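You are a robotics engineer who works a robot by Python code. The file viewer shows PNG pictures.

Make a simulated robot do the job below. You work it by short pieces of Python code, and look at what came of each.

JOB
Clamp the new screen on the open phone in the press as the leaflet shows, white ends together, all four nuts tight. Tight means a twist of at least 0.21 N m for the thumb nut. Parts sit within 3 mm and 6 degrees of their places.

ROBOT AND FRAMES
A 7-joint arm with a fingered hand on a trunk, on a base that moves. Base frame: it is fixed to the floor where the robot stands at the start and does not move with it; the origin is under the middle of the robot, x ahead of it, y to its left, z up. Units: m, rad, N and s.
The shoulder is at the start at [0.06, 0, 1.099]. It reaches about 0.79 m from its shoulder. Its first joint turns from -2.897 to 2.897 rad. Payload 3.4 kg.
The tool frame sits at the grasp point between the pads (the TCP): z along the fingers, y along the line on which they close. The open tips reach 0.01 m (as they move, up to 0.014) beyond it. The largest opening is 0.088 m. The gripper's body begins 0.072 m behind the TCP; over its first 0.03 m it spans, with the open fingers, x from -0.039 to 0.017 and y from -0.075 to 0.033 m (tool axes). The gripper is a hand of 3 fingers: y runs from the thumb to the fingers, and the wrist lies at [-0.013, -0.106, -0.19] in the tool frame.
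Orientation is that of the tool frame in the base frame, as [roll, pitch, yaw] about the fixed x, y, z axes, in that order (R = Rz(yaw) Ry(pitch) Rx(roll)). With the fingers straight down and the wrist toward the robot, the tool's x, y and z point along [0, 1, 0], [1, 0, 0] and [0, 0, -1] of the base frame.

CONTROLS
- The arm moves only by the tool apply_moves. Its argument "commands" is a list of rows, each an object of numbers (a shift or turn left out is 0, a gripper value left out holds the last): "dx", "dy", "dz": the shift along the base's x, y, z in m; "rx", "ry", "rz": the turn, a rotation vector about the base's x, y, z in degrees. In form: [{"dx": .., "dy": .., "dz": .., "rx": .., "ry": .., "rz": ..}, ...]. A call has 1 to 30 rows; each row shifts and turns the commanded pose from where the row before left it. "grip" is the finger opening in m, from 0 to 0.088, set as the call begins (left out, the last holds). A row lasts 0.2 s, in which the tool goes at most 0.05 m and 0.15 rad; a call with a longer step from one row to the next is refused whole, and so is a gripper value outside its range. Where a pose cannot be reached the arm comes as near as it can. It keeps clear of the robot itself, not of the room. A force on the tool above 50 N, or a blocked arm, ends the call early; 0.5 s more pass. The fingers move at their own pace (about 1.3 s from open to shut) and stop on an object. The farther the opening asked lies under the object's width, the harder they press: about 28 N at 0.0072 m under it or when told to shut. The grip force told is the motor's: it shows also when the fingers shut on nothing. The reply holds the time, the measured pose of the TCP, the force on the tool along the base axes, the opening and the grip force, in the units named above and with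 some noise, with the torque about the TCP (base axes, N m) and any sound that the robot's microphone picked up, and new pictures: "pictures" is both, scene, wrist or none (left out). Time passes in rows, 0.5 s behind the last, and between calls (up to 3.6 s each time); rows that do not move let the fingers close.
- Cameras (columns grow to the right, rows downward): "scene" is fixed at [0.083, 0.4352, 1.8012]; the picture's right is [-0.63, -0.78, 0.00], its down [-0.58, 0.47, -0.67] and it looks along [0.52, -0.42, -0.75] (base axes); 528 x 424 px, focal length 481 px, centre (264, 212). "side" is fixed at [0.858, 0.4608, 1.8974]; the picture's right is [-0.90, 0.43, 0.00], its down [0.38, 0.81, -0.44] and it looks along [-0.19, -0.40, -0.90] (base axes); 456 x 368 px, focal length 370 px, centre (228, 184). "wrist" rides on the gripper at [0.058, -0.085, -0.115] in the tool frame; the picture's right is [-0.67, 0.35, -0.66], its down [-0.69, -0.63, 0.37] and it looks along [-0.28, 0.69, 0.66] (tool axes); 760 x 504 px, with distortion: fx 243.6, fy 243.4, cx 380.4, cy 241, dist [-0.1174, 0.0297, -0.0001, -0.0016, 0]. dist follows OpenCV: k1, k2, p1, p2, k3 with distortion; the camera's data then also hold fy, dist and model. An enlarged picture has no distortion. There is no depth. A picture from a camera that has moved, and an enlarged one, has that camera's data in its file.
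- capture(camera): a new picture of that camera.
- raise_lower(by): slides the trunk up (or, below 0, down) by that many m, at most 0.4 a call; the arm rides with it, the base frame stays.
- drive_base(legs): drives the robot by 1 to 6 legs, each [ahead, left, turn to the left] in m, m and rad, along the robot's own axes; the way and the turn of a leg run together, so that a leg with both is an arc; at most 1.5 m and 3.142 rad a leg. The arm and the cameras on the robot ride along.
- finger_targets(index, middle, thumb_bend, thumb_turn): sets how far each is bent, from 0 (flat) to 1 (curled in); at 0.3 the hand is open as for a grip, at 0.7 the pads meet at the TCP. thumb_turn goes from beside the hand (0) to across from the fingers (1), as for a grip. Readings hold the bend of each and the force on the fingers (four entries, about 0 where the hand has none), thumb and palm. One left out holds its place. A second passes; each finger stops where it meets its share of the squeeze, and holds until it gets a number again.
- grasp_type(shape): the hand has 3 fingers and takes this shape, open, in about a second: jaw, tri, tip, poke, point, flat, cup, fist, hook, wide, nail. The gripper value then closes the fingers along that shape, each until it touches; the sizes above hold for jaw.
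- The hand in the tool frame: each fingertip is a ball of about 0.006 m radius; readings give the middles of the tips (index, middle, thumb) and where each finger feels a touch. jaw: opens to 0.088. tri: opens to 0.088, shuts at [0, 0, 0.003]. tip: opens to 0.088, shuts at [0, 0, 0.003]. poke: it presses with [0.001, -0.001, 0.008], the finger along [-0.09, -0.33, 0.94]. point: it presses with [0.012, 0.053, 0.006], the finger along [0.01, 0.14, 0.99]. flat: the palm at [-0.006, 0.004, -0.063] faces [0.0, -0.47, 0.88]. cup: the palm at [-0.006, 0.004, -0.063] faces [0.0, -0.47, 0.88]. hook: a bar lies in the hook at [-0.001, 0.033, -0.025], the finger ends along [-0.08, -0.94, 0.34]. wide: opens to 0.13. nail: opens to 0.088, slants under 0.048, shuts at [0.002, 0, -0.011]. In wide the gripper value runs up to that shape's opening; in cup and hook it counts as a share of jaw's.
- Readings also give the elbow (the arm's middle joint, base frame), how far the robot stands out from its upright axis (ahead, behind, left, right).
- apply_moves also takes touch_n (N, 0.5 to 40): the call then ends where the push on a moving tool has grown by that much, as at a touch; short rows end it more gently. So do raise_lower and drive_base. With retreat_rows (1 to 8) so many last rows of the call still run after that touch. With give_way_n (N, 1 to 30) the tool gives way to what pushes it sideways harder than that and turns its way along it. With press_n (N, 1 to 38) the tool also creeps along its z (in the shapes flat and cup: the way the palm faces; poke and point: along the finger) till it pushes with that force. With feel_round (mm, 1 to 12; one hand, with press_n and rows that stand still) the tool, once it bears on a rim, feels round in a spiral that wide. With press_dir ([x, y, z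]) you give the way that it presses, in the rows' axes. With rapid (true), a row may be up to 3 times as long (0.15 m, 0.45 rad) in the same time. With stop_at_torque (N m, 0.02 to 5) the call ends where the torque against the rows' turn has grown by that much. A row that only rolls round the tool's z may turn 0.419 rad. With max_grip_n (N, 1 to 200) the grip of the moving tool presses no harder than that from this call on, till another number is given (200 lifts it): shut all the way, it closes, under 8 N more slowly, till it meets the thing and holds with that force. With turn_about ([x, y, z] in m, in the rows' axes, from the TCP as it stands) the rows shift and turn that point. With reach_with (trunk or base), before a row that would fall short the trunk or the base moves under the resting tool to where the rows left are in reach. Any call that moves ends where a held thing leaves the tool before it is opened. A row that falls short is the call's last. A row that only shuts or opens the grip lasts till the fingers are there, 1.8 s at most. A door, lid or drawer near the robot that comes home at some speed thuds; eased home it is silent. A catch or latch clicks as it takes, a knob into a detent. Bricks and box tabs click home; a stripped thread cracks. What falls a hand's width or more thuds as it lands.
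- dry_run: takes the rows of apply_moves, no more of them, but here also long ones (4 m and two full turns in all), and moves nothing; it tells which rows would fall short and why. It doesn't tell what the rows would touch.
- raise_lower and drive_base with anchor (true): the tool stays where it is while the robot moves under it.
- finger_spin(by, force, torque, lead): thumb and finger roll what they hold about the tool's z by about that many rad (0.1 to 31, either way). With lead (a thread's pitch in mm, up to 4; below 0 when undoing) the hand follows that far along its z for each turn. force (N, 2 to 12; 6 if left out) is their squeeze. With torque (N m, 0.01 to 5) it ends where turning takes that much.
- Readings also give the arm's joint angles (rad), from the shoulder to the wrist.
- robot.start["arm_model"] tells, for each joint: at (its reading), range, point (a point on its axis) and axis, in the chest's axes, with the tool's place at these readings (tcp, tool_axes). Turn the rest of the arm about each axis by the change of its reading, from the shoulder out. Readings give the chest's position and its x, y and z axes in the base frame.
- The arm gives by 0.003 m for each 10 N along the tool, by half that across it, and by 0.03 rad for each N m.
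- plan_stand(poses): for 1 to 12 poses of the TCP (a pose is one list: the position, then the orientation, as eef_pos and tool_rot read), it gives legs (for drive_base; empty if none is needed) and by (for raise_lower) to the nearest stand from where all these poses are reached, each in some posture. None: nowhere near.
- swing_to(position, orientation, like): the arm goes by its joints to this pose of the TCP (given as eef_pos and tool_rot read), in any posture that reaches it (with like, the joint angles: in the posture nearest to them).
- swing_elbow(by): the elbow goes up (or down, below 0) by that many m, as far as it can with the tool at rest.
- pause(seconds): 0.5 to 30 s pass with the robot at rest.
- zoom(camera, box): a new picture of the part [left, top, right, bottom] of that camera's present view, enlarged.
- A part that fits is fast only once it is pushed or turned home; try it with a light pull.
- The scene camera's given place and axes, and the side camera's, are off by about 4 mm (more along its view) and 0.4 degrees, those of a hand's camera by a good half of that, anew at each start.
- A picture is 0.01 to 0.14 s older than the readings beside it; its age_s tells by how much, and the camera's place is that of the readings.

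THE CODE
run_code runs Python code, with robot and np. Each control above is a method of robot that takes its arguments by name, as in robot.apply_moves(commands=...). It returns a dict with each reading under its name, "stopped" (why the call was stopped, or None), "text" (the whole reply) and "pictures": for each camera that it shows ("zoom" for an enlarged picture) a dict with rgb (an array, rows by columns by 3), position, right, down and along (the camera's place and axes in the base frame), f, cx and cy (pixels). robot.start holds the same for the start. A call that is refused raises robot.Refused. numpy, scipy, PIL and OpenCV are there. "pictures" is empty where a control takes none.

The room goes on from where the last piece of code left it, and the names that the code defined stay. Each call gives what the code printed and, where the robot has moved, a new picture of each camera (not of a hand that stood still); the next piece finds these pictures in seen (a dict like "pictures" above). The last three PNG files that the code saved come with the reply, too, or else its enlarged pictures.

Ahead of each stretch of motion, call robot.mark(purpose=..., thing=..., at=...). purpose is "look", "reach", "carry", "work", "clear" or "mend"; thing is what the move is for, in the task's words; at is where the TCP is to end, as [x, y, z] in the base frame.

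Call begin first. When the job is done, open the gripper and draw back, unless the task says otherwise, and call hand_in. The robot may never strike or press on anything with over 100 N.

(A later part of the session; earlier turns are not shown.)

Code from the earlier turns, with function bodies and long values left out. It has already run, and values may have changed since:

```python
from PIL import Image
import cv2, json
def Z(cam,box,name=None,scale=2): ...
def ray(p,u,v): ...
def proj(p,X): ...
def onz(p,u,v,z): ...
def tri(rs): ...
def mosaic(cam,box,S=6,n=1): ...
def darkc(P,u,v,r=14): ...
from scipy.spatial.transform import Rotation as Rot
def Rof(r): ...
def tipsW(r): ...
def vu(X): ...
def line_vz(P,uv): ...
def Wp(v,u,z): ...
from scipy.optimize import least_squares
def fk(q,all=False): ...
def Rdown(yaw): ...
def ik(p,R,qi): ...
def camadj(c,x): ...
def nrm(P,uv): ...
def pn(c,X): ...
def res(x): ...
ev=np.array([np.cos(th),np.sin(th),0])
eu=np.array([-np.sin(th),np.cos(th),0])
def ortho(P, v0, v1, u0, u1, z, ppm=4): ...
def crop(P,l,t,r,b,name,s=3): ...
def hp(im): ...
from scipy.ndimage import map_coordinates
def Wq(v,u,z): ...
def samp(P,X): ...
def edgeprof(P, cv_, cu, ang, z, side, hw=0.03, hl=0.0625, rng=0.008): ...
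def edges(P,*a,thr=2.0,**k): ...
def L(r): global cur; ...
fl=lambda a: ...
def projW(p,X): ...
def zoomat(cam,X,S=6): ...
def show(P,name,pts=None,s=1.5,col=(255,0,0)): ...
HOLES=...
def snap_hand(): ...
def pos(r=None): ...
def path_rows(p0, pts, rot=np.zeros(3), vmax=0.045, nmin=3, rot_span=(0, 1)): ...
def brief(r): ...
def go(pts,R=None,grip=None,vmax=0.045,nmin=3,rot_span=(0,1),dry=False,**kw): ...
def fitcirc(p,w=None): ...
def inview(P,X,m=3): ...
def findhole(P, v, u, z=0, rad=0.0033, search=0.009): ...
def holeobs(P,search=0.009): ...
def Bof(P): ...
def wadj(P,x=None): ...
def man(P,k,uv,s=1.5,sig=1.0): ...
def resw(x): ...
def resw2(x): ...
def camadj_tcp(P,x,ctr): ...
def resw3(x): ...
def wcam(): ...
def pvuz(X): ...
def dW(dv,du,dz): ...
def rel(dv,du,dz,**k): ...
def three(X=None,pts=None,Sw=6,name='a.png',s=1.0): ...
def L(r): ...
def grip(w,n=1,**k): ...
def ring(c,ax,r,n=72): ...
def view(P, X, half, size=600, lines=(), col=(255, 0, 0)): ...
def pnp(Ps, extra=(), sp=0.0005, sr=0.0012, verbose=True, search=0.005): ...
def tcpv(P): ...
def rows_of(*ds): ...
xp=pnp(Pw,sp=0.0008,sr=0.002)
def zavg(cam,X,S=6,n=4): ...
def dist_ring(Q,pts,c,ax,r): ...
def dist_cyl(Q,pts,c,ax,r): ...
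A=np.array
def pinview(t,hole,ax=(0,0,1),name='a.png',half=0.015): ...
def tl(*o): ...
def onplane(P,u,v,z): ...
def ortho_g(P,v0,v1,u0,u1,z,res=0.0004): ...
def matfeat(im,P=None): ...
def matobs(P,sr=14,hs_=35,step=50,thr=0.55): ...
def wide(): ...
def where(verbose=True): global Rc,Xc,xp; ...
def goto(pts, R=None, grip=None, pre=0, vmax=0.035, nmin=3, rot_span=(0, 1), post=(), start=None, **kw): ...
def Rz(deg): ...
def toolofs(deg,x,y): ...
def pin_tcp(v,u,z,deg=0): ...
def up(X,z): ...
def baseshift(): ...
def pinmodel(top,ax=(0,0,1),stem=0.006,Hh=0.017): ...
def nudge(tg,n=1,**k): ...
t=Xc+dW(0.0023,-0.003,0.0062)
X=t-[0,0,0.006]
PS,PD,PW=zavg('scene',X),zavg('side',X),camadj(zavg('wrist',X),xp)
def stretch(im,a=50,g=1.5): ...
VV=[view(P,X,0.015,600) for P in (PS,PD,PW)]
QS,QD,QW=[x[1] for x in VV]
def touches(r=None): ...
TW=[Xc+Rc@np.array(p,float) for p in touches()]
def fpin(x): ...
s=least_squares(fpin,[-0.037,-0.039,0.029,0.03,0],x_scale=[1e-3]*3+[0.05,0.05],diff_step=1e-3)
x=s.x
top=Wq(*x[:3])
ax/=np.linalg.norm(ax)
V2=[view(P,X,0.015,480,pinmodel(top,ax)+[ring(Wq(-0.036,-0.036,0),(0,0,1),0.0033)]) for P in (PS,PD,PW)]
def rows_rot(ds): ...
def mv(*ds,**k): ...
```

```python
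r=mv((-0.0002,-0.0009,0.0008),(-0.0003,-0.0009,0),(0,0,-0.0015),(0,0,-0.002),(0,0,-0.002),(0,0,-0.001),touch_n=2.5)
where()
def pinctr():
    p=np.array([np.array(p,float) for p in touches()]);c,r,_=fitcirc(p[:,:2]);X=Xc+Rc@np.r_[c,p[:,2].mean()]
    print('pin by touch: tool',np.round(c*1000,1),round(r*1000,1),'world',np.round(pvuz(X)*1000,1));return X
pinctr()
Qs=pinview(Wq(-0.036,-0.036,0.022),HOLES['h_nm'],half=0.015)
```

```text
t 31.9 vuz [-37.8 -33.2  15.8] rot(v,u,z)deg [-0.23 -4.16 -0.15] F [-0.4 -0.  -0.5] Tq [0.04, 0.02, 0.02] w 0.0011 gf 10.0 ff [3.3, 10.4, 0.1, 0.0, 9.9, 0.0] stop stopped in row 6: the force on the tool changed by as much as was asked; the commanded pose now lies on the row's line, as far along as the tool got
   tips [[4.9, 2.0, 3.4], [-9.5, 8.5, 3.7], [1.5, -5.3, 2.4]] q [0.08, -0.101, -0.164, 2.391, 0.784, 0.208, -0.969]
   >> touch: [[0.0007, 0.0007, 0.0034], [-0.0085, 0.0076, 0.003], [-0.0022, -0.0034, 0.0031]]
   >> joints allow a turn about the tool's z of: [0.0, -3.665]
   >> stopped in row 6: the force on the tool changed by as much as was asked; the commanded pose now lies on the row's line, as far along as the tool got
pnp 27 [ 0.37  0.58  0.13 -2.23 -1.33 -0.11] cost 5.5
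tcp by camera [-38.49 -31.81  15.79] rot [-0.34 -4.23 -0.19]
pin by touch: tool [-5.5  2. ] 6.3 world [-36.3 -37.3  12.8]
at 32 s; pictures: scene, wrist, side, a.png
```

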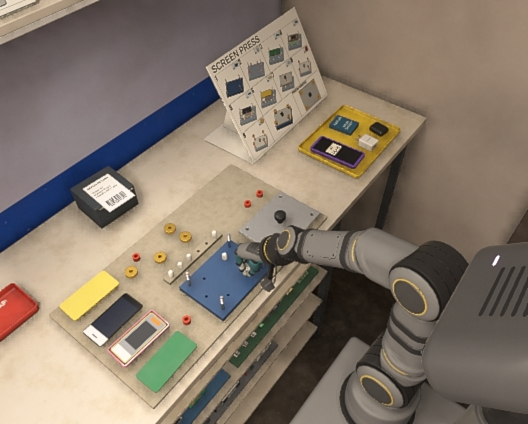

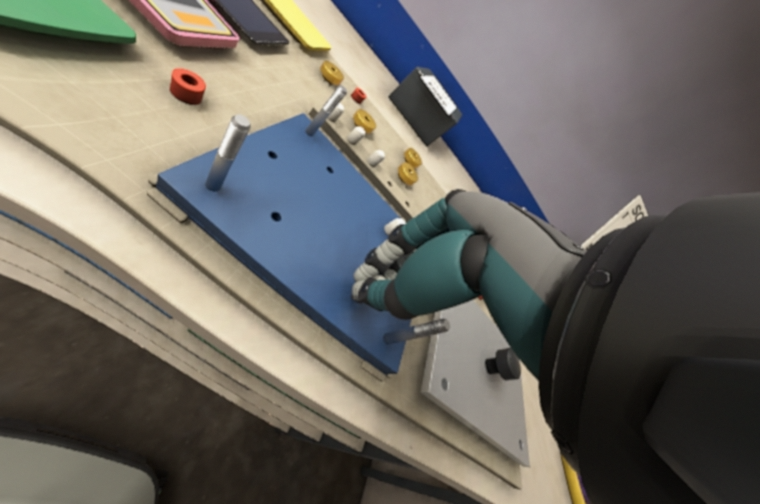

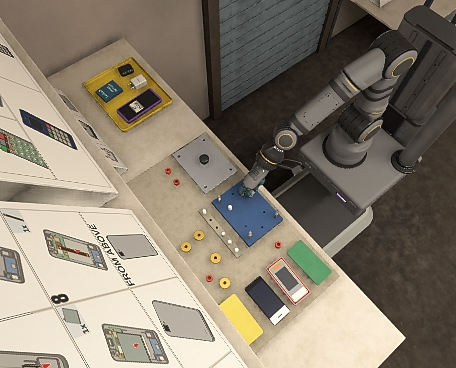

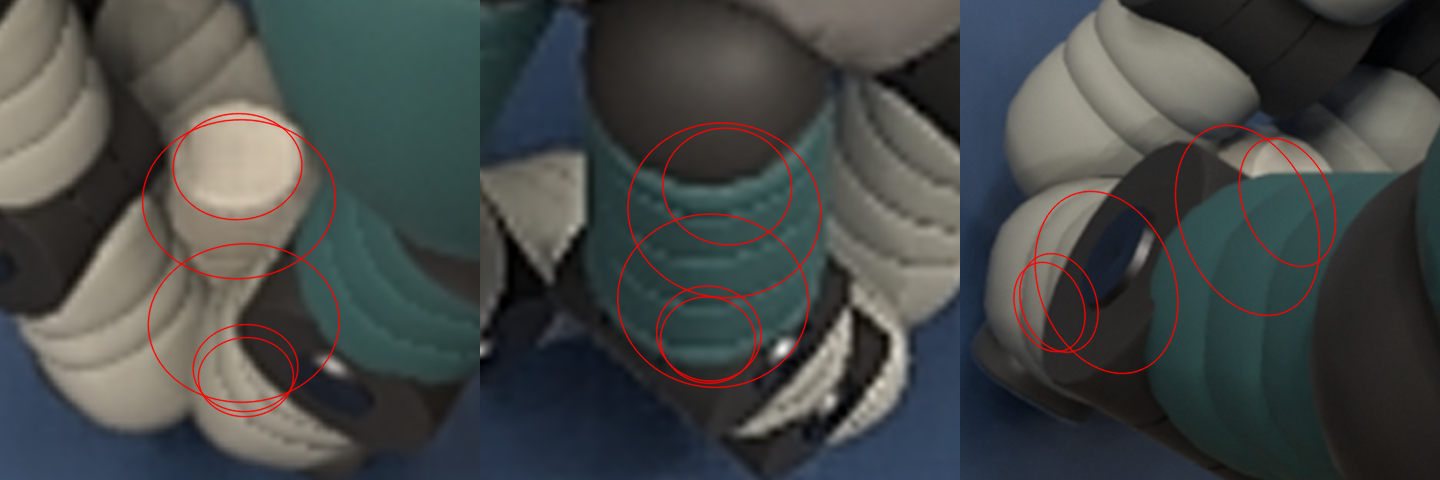

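```python
robot.mark(purpose='work',thing='second locating pin',at=fl(up(Xc,0.010)))
r=mv((0,0,0),(0,0,0),(0,0,0),press_n=11,feel_round=1)
where();pinctr()
Qs=pinview(Wq(-0.036,-0.036,0.017),HOLES['h_nm'],half=0.015)
```

```text
t 37.1 vuz [-37.2 -31.5  11. ] rot(v,u,z)deg [-0.87 -3.53 -0.25] F [-1.  -0.4  2.5] Tq [0.02, -0.01, 0.0] w 0.0023 gf 12.0 ff [0.1, 7.9, 0.1, 0.1, 12.3, 0.0] stop stopped in row 3: it sank and bears again, or is held from two sides; the commanded pose is now the measured one
   tips [[5.0, -0.3, 1.8], [-10.1, 9.6, 3.2], [-0.2, -7.2, 1.6]] q [0.082, -0.082, -0.148, 2.386, 0.73, 0.188, -0.913]
   >> mean force: [-0.93, -0.46, 7.37]
   >> touch: [-, [-0.0077, 0.0069, 0.0046], [0.0, -0.0034, 0.0016]]
   >> joints allow a turn about the tool's z of: [0.0, 0.0]
   >> the tool went since the first touch: [0.0004, 0.0002, -0.0042]
   >> heard: snap
   >> stopped in row 3: it sank and bears again, or is held from two sides; the commanded pose is now the measured one
pnp 24 [-0.71  0.6   0.03 -2.37  1.73 -3.01] cost 7.0
tcp by camera [-37.74 -31.35  10.12] rot [-1.11 -3.38 -0.28]
Traceback (most recent call last):
  File "code42", line 4, in <module>
    where();pinctr()
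            ~~~~~~^^
  File "code41", line 5, in pinctr
    p=np.array([np.array(p,float) for p in touches()]);c,r,_=fitcirc(p[:,:2]);X=Xc+Rc@np.r_[c,p[:,2].mean()]
                                           ~~~~~~~^^
  File "code39", line 6, in touches
    return np.array(json.loads(ln[6:].replace('None','null')),dtype=object)
                    ~~~~~~~~~~^^^^^^^^^^^^^^^^^^^^^^^^^^^^^^^
json.decoder.JSONDecodeError: Expecting value: line 1 column 3 (char 2)
at 37 s; pictures: scene, wrist, side, 284_zoom.png, 285_zoom.png, 286_zoom.png
```

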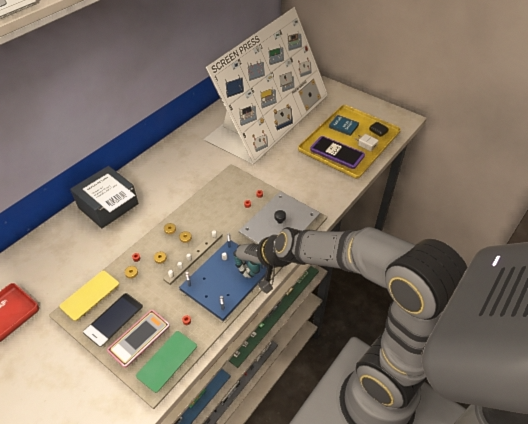

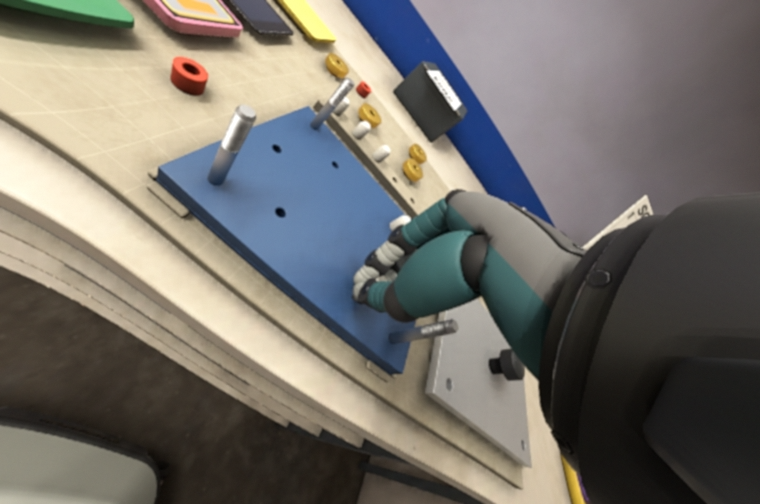

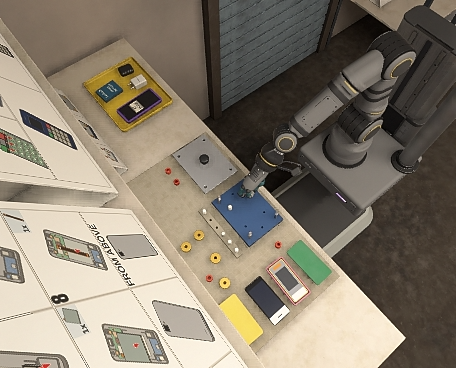

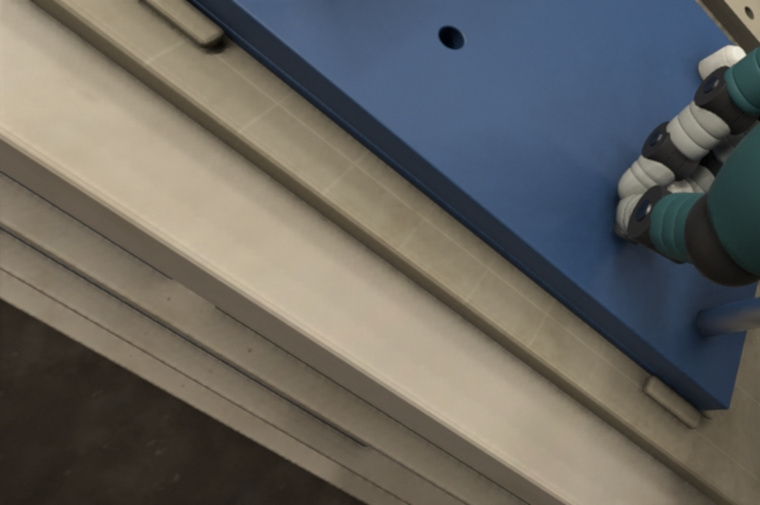

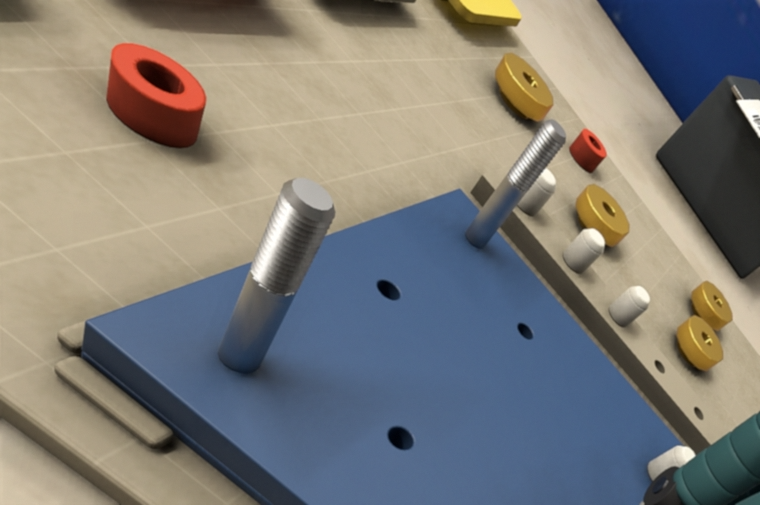

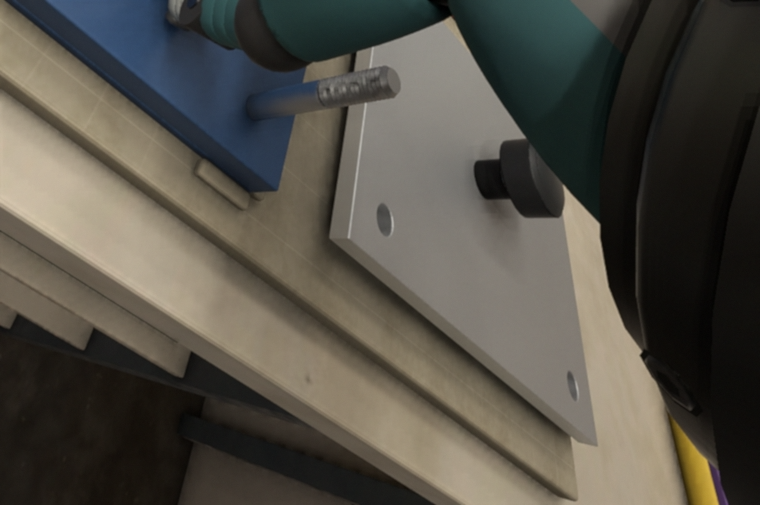

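```python
def touches(r=None):
    r=r or cur
    ln=[l for l in r['text'].split('\n') if l.startswith('touch:')]
    if not ln: return []
    import re
    return [p for p in json.loads(re.sub(r'-(?=[,\]])','null',ln[0][6:]))]
def pinctr():
    tt=[p for p in touches() if p is not None]
    if len(tt)<3: print('touches',tt); return
    p=np.array(tt,float);c,r,_=fitcirc(p[:,:2]);X=Xc+Rc@np.r_[c,p[:,2].mean()]
    print('pin by touch: tool',np.round(c*1000,1),round(r*1000,1),'world',np.round(pvuz(X)*1000,1));return X
def Rt(yaw,lean=0): 
    return Rz(yaw)@Rot.from_rotvec([np.radians(lean),0,0]).as_matrix()
def blank(): Image.new('RGB',(8,8)).save('a.png')
r=mv((0,0,0.001),(0,0,0.001),(0,0,0.0008),(0,0,0),(0,0,0))
robot.mark(purpose='clear',thing='second locating pin',at=fl(Xc))
grip(0.026)
where()
PINOFF=(-0.0014,0.0020)
tg=pin_tcp(0.10295,-0.075,0.0085,-15)
robot.mark(purpose='reach',thing='third locating pin',at=fl(tg))
goto([up(Xc,0.035),up(Xc,0.07)+dW(0.01,0,0),up(tg,0.085),up(tg,0.045),tg],Rt(-15,-3),vmax=0.04,rot_span=(0.15,0.75))
where();print(pvuz(tg)*1000)
Qs=pinview(Wq(-0.036,-0.036,0.017),HOLES['h_nm'],name='b.png')
v3=three(pts=[Wq(0.10295,-0.075,0.0129)])
```

```text
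t 38.7 vuz [-37.3 -31.2  10.5] rot(v,u,z)deg [-0.87 -3.53 -0.3 ] F [-1.3 -0.9 -3.3] Tq [-0.03, 0.0, 0.0] w 0.0013 gf 12.5 ff [0.0, 6.7, 0.0, 0.1, 10.1, 0.1] stop None
   tips [[4.9, 0.2, 1.1], [-9.7, 9.5, 5.3], [-0.2, -7.2, 1.6]] q [0.087, -0.086, -0.141, 2.384, 0.707, 0.192, -0.888]
   >> mean force: [-0.9, -0.88, -2.17]
   >> touch: [-, [-0.0082, 0.0082, 0.0038], [-0.0011, -0.0027, 0.0019]]
   >> joints allow a turn about the tool's z of: [0.0, 0.0]
t 40.2 vuz [-37.1 -31.4  12.1] rot(v,u,z)deg [-0.87 -3.53 -0.3 ] F [-0.5 -0.3 -1.3] Tq [0.02, 0.0, 0.01] w 0.0267 gf 0.1 ff [0.0, 0.0, 0.1, 0.0, 0.0, 0.1] stop None
   tips [[5.5, 19.0, 3.2], [-8.8, 19.8, 3.4], [-0.1, -19.0, 1.8]] q [0.089, -0.086, -0.14, 2.382, 0.705, 0.194, -0.885]
   >> mean force: [-0.49, -0.28, -0.96]
   >> joints allow a turn about the tool's z of: [0.0, 0.0]
pnp 25 [-0.46  0.81 -0.62 -2.72 -0.37 -1.73] cost 6.8
tcp by camera [-37.03 -30.96  12.13] rot [-1.13 -3.53 -0.34]
t 42.7 vuz [100.9 -73.9   8.3] rot(v,u,z)deg [ -0.39  -2.94 -15.28] F [-0.   0.4  0.2] Tq [0.03, -0.02, 0.0] w 0.0268 gf 0.1 ff [0.1, 0.0, 0.0, 0.2, 0.0, 0.0] stop None
   tips [[5.5, 19.0, 3.2], [-8.8, 18.7, 3.2], [-0.1, -19.0, 1.8]] q [0.166, 0.396, -0.026, 1.778, -0.138, 0.276, 0.197]
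   >> joints allow a turn about the tool's z of: [1.92, -1.92]
pnp 23 [-1.74 -0.08  0.62 -2.27 -0.39 -0.41] cost 4.8
tcp by camera [101.02 -73.29   8.48] rot [ -0.48  -2.8  -15.25]
[101.3805 -73.1301   8.5   ]
at 43 s; pictures: scene, wrist, side, b.png, a.png
```

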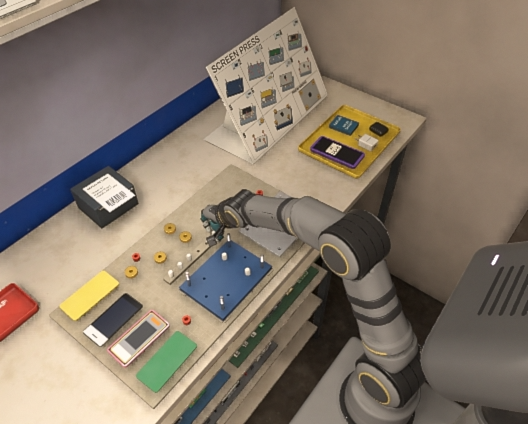

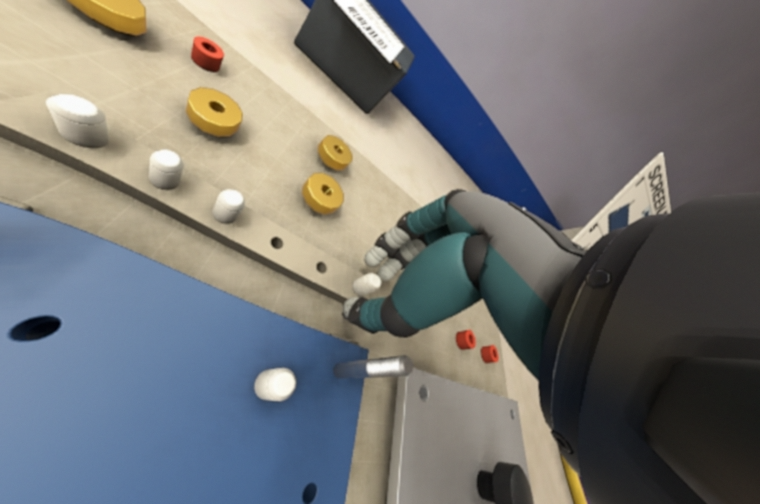

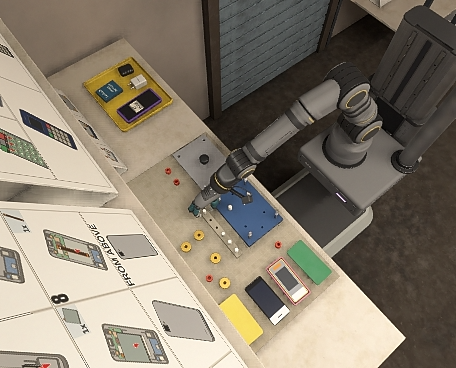

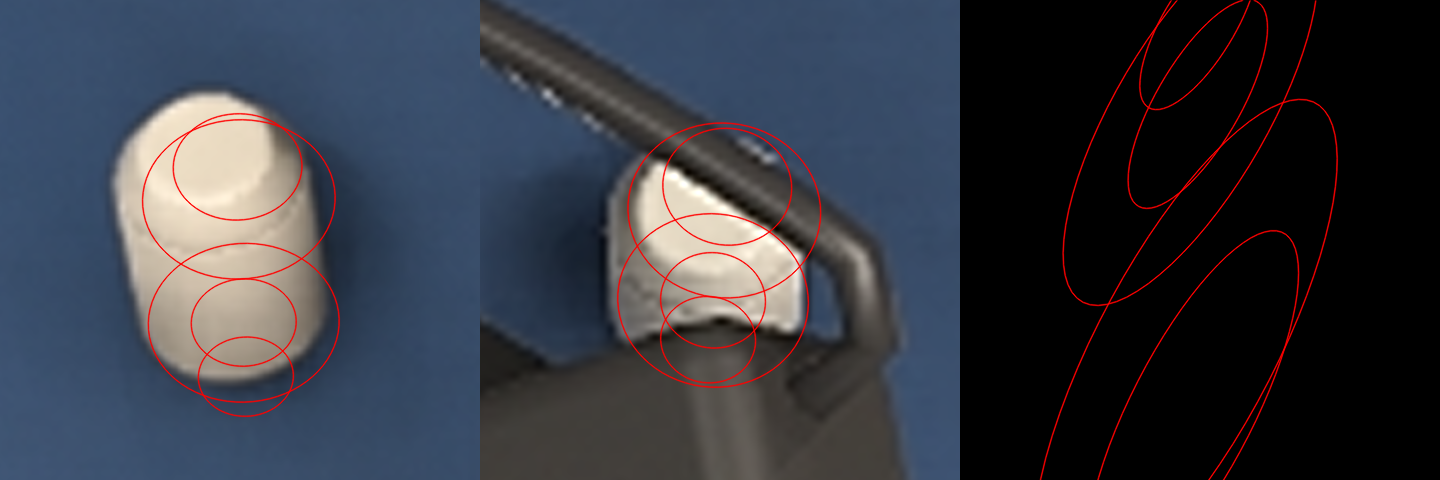

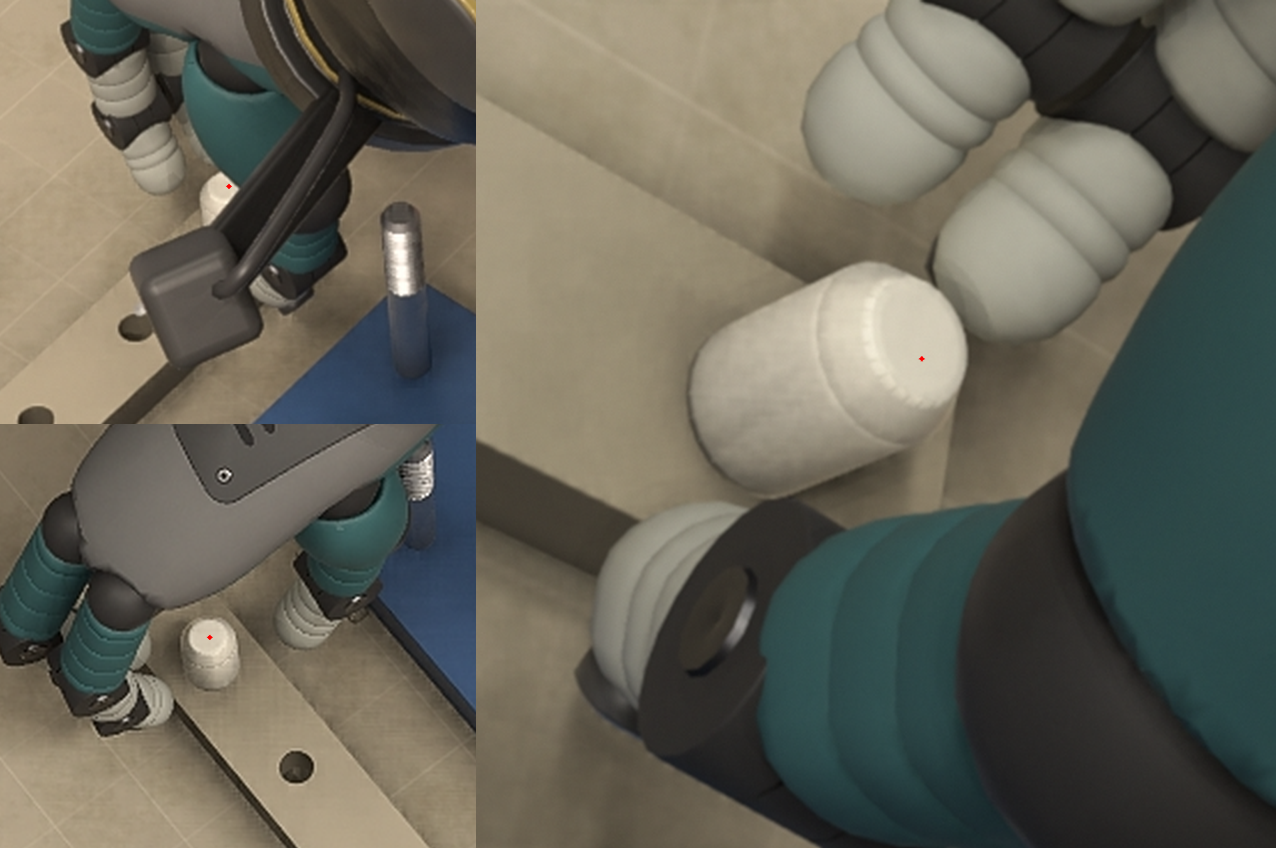

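```python
def hull_dist(Q,rings_,pts):
    q=proj(Q,np.vstack(rings_));hi=cv2.convexHull(q.astype(np.float32),returnPoints=False)[:,0];h=q[hi];h2=np.roll(h,-1,0)
    d=h2-h;n=np.stack([d[:,1],-d[:,0]],1)/np.linalg.norm(d,axis=1)[:,None]
    if ((h.mean(0)-h)*n).sum(1).mean()>0: n=-n
    return (((pts[:,None,:]-h[None])*n[None]).sum(2)).max(1)
def pin_outline(P,X,half=0.015,size=480):
    im,Q=view(P,X,half,size);g=im.astype(np.float32)
    f=cv2.GaussianBlur(g[...,0],(0,0),1.0);blue=(g[...,2]>g[...,0]*1.35)&(g[...,2]>45)
    bg=np.median(f[blue]);white=(g[...,0]>g[...,2]*0.98)&(f>100)
    n,lab=cv2.connectedComponents(white.astype(np.uint8));m=lab==lab[size//2,size//2]
    cn=max(cv2.findContours(m.astype(np.uint8),cv2.RETR_EXTERNAL,cv2.CHAIN_APPROX_NONE)[0],key=len)[:,0][::6].astype(float)
    c=cn.mean(0);out=[]
    for p in cn:
        d=(p-c)/np.linalg.norm(p-c);s=np.arange(-14,22.1,1.0);pp=p+s[:,None]*d
        if pp.min()<0 or pp.max()>size-2: continue
        if not blue[int(pp[-1,1]),int(pp[-1,0])] or not blue[int(pp[-5,1]),int(pp[-5,0])]: continue
        pr=map_coordinates(f,[pp[:,1],pp[:,0]],order=1);i=np.argmin(np.gradient(pr)[5:-5])+5;out.append(pp[i])
    return Q,np.array(out)
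def fitpin(hole,cams=('scene','side','wrist'),show_=None):
    X=Wq(*hole,0.009);O=[]
    for c in cams:
        P=zavg(c,X,n=2 if c!='wrist' else 1)
        if c=='wrist': P=camadj(P,xp)
        if not inview(P,X,20): continue
        try:
            Q,pts=pin_outline(P,X)
            if len(pts)>8: O.append((Q,pts))
        except Exception as e: pass
    def mdl(x):
        ax=dW(x[3],x[4],1);ax/=np.linalg.norm(ax);b=Wq(*x[:3])
        return [ring(b,ax,0.0057),ring(b+0.0004*ax,ax,0.006),ring(b+0.0135*ax,ax,0.006),ring(b+0.0168*ax,ax,0.0041)]
    f=lambda x:np.concatenate([hull_dist(Q,mdl(x),p) for Q,p in O]+[[(x[0]-hole[0])/0.0005*2,(x[1]-hole[1])/0.0005*2]])
    s=least_squares(lambda y:f(y*[1e-3,1e-3,1e-3,0.05,0.05]+[hole[0],hole[1],0,0,0]),np.zeros(5)+0.1,loss='soft_l1',f_scale=2,diff_step=1e-2)
    x=s.x*[1e-3,1e-3,1e-3,0.05,0.05]+[hole[0],hole[1],0,0,0]
    print('pin foot',np.round(x[:3]*1000,2),'lean deg',np.round(np.degrees(x[3:]),1),'shoulder',np.round((x[:2]+0.0135*x[3:])*1000,2),'n',[len(p) for Q,p in O],'rms',round(s.fun.std(),1))
    ims=[]
    for Q,p in O:
        im=Q['rgb'].copy()
        for ln in mdl(x): cv2.polylines(im,[np.round(proj(Q,ln)*16).astype(np.int32)],False,(255,0,0),1,cv2.LINE_AA,4)
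        for q in p: cv2.circle(im,(int(q[0]),int(q[1])),1,(0,255,0),-1)
        ims.append(im[40:440,60:420])
    return x,ims
x1,i1=fitpin(HOLES['h_xm']);x2,i2=fitpin(HOLES['h_nm'])
Image.fromarray(np.hstack(i1+i2)).save('a.png')
```

```text
pin foot [ 36.13 -36.24   0.39] lean deg [1.6 0.1] shoulder [ 36.5  -36.21] n [118, 95, 125] rms 3.4
pin foot [-35.24 -36.     1.08] lean deg [5.2 1.9] shoulder [-34.01 -35.56] n [123, 27] rms 3.5
at 43 s; pictures: a.png
```

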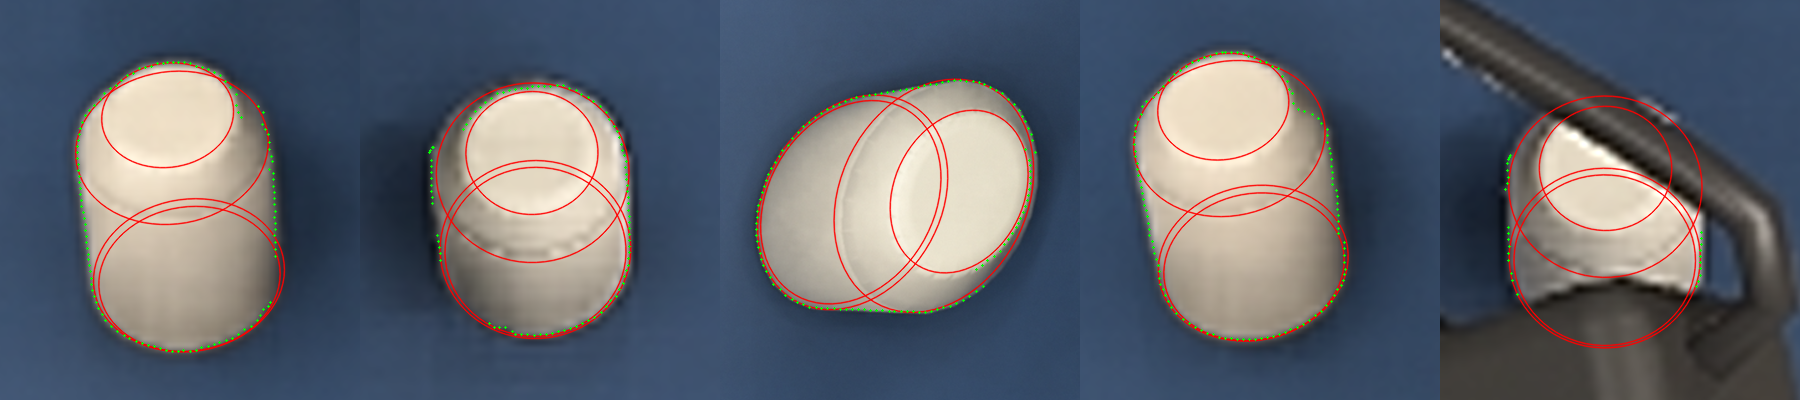

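```python
robot.mark(purpose='reach',thing='third locating pin',at=fl(Xc))
grip(0.0,max_grip_n=16)
where();pinctr()
Qs=pinview(Wq(0.10295,-0.075,0.0129),(0.103,-0.075),half=0.013)
```

```text
t 44.3 vuz [100.7 -74.1   8.3] rot(v,u,z)deg [ -0.45  -2.93 -15.28] F [0.4 0.  0.4] Tq [-0.02, -0.01, -0.03] w 0.0072 gf 11.3 ff [4.6, 4.2, 0.1, 0.1, 8.5, 0.1] stop None
   tips [[5.6, 8.1, 3.4], [-8.8, 7.1, 3.2], [0.3, -9.0, 1.6]] q [0.164, 0.396, -0.028, 1.778, -0.14, 0.276, 0.197]
   >> mean force: [0.04, 0.03, 0.06]
   >> touch: [[0.0032, 0.0064, 0.0031], [-0.0063, 0.0035, 0.0031], [0.0001, -0.0047, 0.0021]]
   >> joints allow a turn about the tool's z of: [1.92, -1.92]
pnp 24 [-1.87  0.06  0.06 -2.33 -0.36 -0.88] cost 4.3
tcp by camera [100.74 -73.39   7.97] rot [ -0.53  -2.78 -15.24]
pin by touch: tool [-0.5  1.4] 6.2 world [102.1 -74.3   5.3]
at 44 s; pictures: scene, wrist, side, a.png
```

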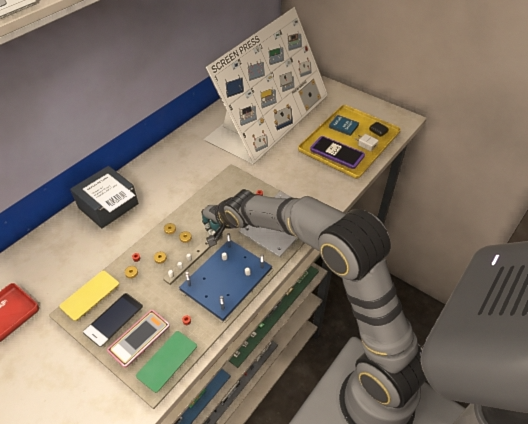

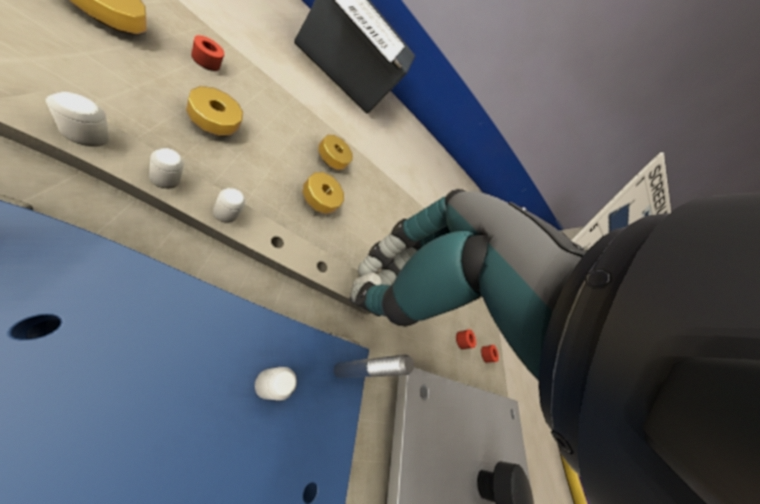

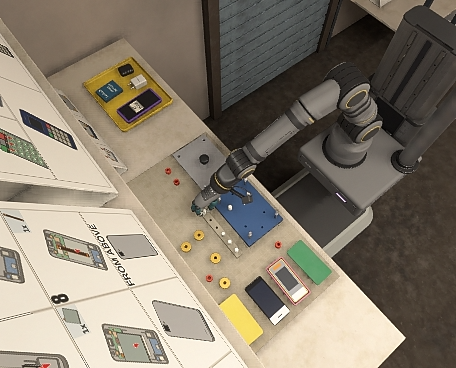

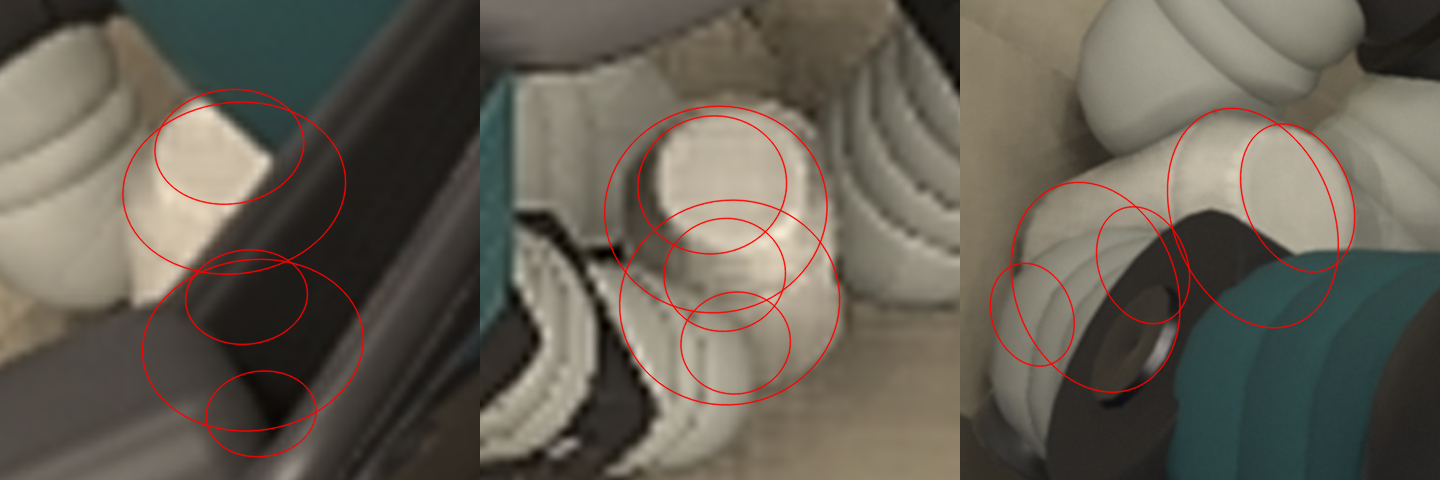

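```python
PINOFF=(-0.001,0.0016)
tg=pin_tcp(0,-0.0685,0.0245,-15)
robot.mark(purpose='carry',thing='third locating pin',at=fl(up(tg,0.012)))
goto([up(Xc,0.03),up(Xc,0.088),up(tg,0.088),up(tg,0.045),tg],vmax=0.035)
where();print(pvuz(tg)*1000);m=pinctr()
t=m+[0,0,0.0078];print(pvuz(t)*1000)
def pinview2(t,hole,ax=(0,0,1),half=0.015,size=600,over=True):
    X=t-[0,0,0.009]
    Ps=zavg('scene',X,n=2),zavg('side',X,n=3),camadj(zavg('wrist',X,n=1),xp)
    V2=[view(P,X,half,size,(pinmodel(t,ax,0.0078,0.0168)+[ring(Wq(*hole,0),(0,0,1),0.0033)]) if over else ()) for P in Ps]
    Image.fromarray(np.hstack([x[0] for x in V2])).save('a.png');return [x[1] for x in V2]
Qs=pinview2(t,HOLES['h_m'])
```

```text
t 46.8 vuz [ -0.9 -66.7  24.6] rot(v,u,z)deg [ -0.45  -2.93 -15.28] F [ 0.4 -0.2 -1.1] Tq [0.0, 0.01, 0.01] w 0.0067 gf 10.9 ff [6.7, 6.0, 0.0, 0.0, 8.8, 0.0] stop None
   tips [[5.6, 8.1, 3.4], [-8.8, 6.8, 2.8], [0.3, -9.0, 1.6]] q [0.222, 0.028, -0.007, 2.206, -0.098, 0.215, 0.122]
   >> touch: [[0.0019, 0.0045, 0.0027], [-0.006, 0.0043, 0.004], [-0.0003, -0.0052, 0.0021]]
   >> joints allow a turn about the tool's z of: [0.0, 0.0]
pnp 32 [-1.03  1.16  0.7  -2.45 -0.09 -1.82] cost 7.7
tcp by camera [ -0.6  -66.29  24.72] rot [ -0.57  -2.77 -15.19]
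[ -1.2867 -67.12    24.5   ]
pin by touch: tool [-1.9  0.3] 5.7 world [ -0.7 -68.3  21.8]
[ -0.7124 -68.2868  29.6126]
at 47 s; pictures: scene, wrist, side, a.png
```

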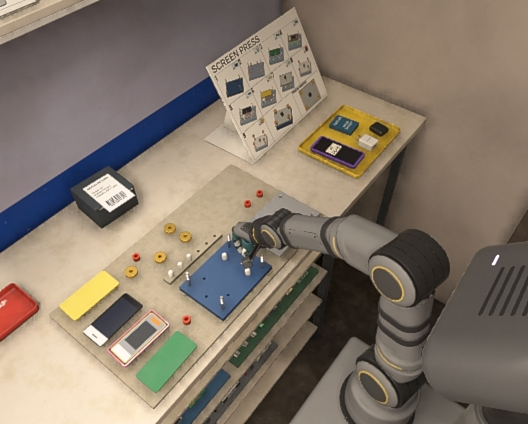

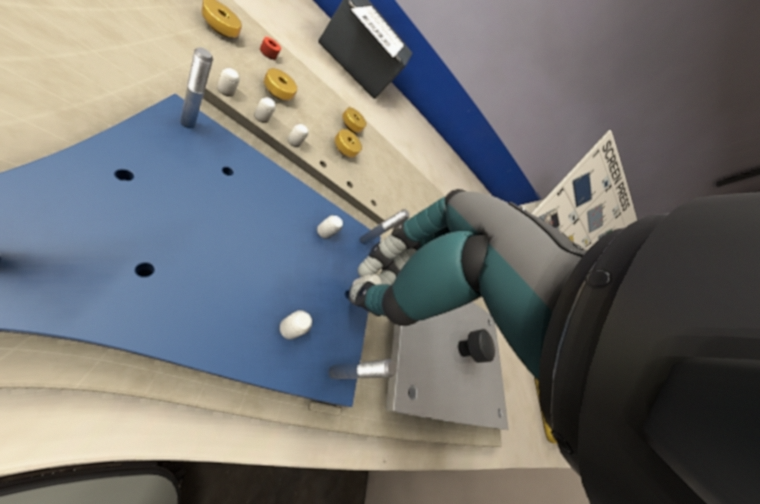

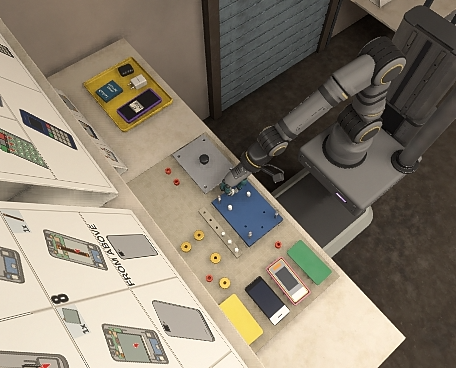

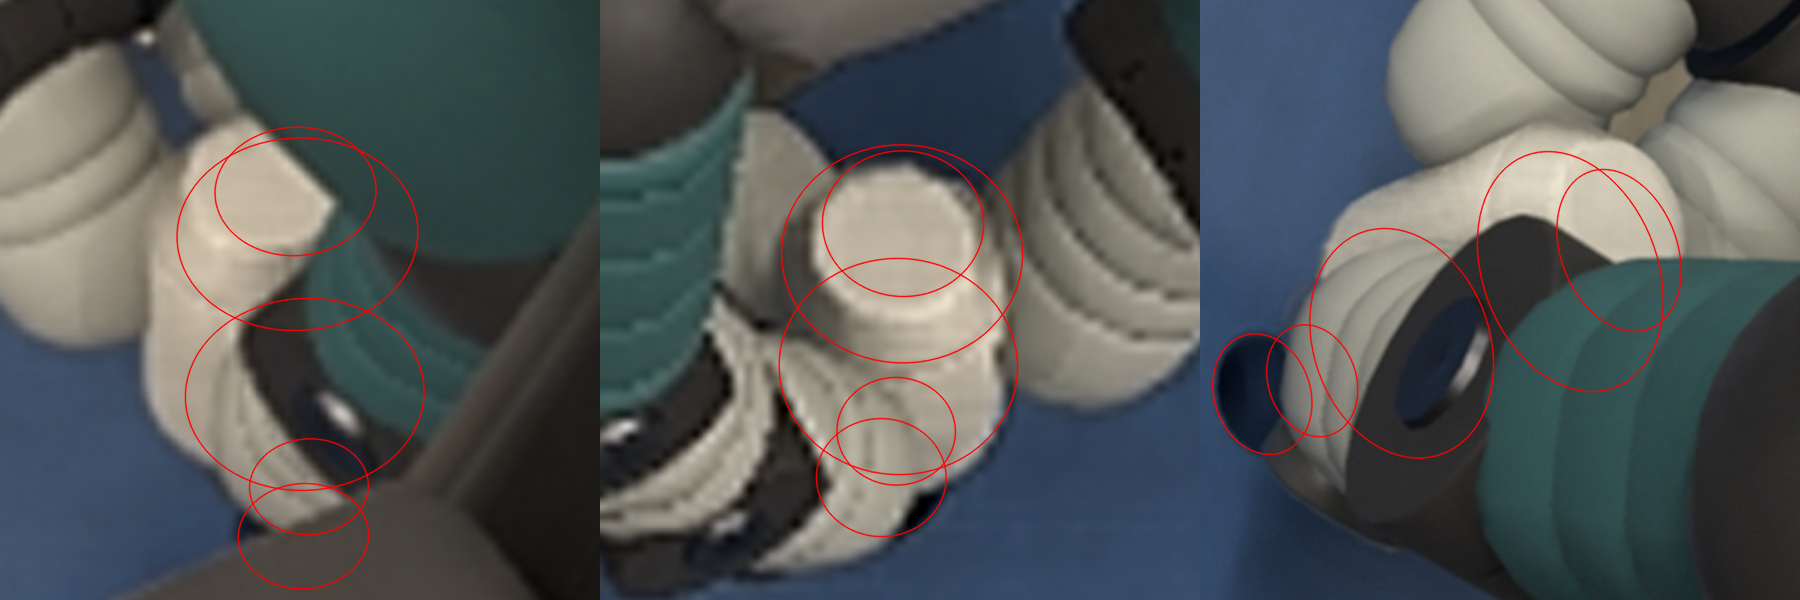

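```python
def pinrings(top,ax):
    return [ring(top-0.0168*ax,ax,0.0057),ring(top-0.0164*ax,ax,0.006),ring(top-0.0033*ax,ax,0.006),ring(top,ax,0.0041)]
def fitheld(Qs,sil,topr,t0,hole):
    def un(y):
        ax=dW(y[3]*0.05,y[4]*0.05,1);return t0+dW(*y[:3]*1e-3),ax/np.linalg.norm(ax)
    def f(y):
        top,ax=un(y);r=[y[3:]*1.0]
        for Q,s_,tp in zip(Qs,sil,topr):
            if len(s_): r.append(hull_dist(Q,pinrings(top,ax),A(s_,float)))
            if len(tp): r.append(dist_ring(Q,A(tp,float),top,ax,0.004)*0.6)
        return np.concatenate(r)
    s=least_squares(f,np.zeros(5)+0.1,loss='soft_l1',f_scale=4,diff_step=1e-2);top,ax=un(s.x)
    print('top',np.round(pvuz(top)*1000,2),'lean',np.round(np.degrees([ax@ev,ax@eu]),1),'tip',np.round(pvuz(top-0.0246*ax)*1000,2),'res',np.round(s.fun))
    ims=[]
    for Q in Qs:
        im=Q['rgb'].copy()
        for ln in pinmodel(top,ax,0.0078,0.0168)+[ring(Wq(*hole,0),(0,0,1),0.0033)]: cv2.polylines(im,[np.round(proj(Q,ln)*16).astype(np.int32)],False,(255,0,0),1,cv2.LINE_AA,4)
        ims.append(cv2.resize(im,(420,420),interpolation=cv2.INTER_AREA))
    Image.fromarray(np.hstack(ims)).save('a.png')
    return top,ax
top,ax=fitheld(Qs,[[(152,250),(145,340),(146,390),(170,440),(205,468)],[(403,300),(402,380),(380,445),(345,482)],[(180,187),(250,158),(310,132),(128,238),(145,208),(345,124),(410,140),(455,170),(485,235)]],
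 [[(185,175),(250,247),(240,115)],[(215,235),(295,163),(372,235),(295,305)],[]],t,HOLES['h_m'])
```

```text
top [  0.31 -67.95  29.93] lean [-2.8 -1.5] tip [  1.53 -67.29   5.37] res [-1. -1. -1.  3.  2.  4.  8.  6.  2.  4. -4.  2. -3.  1. -3.  2.  0. -2. -2. -0.  2. -5. -3. -1. -1. -1.  2.]
at 47 s; pictures: a.png
```

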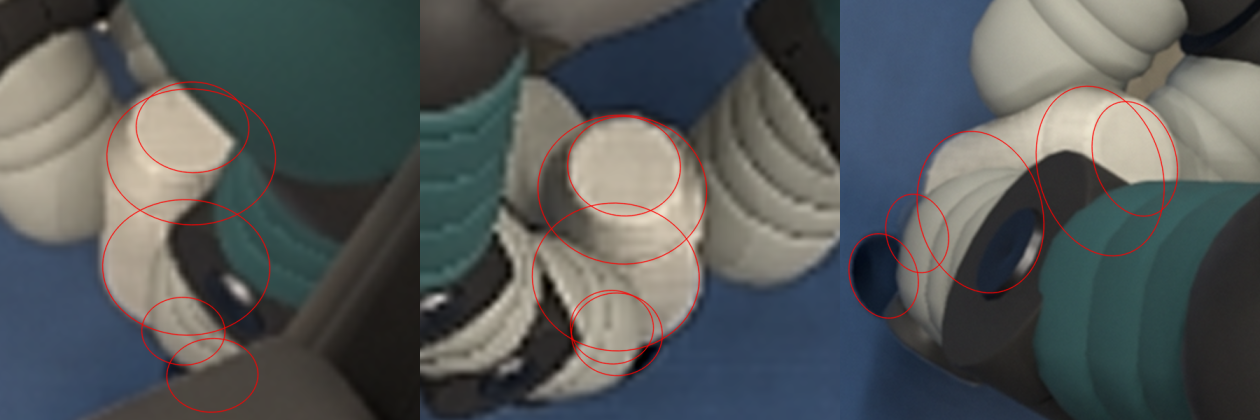

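```python
def align_rows(P,target,rot_vuz,n=2):
    rv=np.radians(dW(*rot_vuz));new=target+Rot.from_rotvec(rv).apply(Xc-P);d=new-Xc
    return [((d@ev)/n,(d@eu)/n,d[2]/n,*(np.array(rot_vuz,float)/n))]*n
tip=top-0.0246*ax
r=mv(*align_rows(tip,Wq(0,-0.0685,0.003),(-1.3,2.0,0)),(0,0,-0.001),(0,0,-0.002),(0,0,-0.002),(0,0,-0.002),(0,0,-0.002),touch_n=3)
where();pinctr()
t=Wq(0,-0.0685,0.022)
Qs=pinview2(t,HOLES['h_m'])
```

```text
t 48.9 vuz [ -0.3 -68.1  17.9] rot(v,u,z)deg [ -1.9   -1.23 -15.2 ] F [-0.3  2.4 -0.6] Tq [0.03, 0.02, -0.02] w 0.0067 gf 13.9 ff [6.7, 4.3, 0.0, 0.0, 11.4, 0.0] stop stopped in row 7: the force on the tool changed by as much as was asked; the commanded pose now lies on the row's line, as far along as the tool got
   tips [[6.3, 8.0, 3.1], [-10.4, 5.7, 1.2], [0.8, -7.9, 1.7]] q [0.199, 0.052, -0.017, 2.196, -0.223, 0.229, 0.236]
   >> touch: [[0.0025, 0.0052, 0.0027], [-0.0056, 0.0042, 0.0023], [0.0, -0.0048, 0.0018]]
   >> joints allow a turn about the tool's z of: [0.0, 0.0]
   >> stopped in row 7: the force on the tool changed by as much as was asked; the commanded pose now lies on the row's line, as far along as the tool got
pnp 29 [-1.44  0.68 -0.38 -2.5  -0.33 -2.07] cost 6.9
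tcp by camera [ -1.38 -67.85  16.95] rot [ -2.07  -1.23 -15.19]
pin by touch: tool [-1.1  0.8] 5.7 world [ -0.9 -69.2  14.7]
at 49 s; pictures: scene, wrist, side, a.png
```

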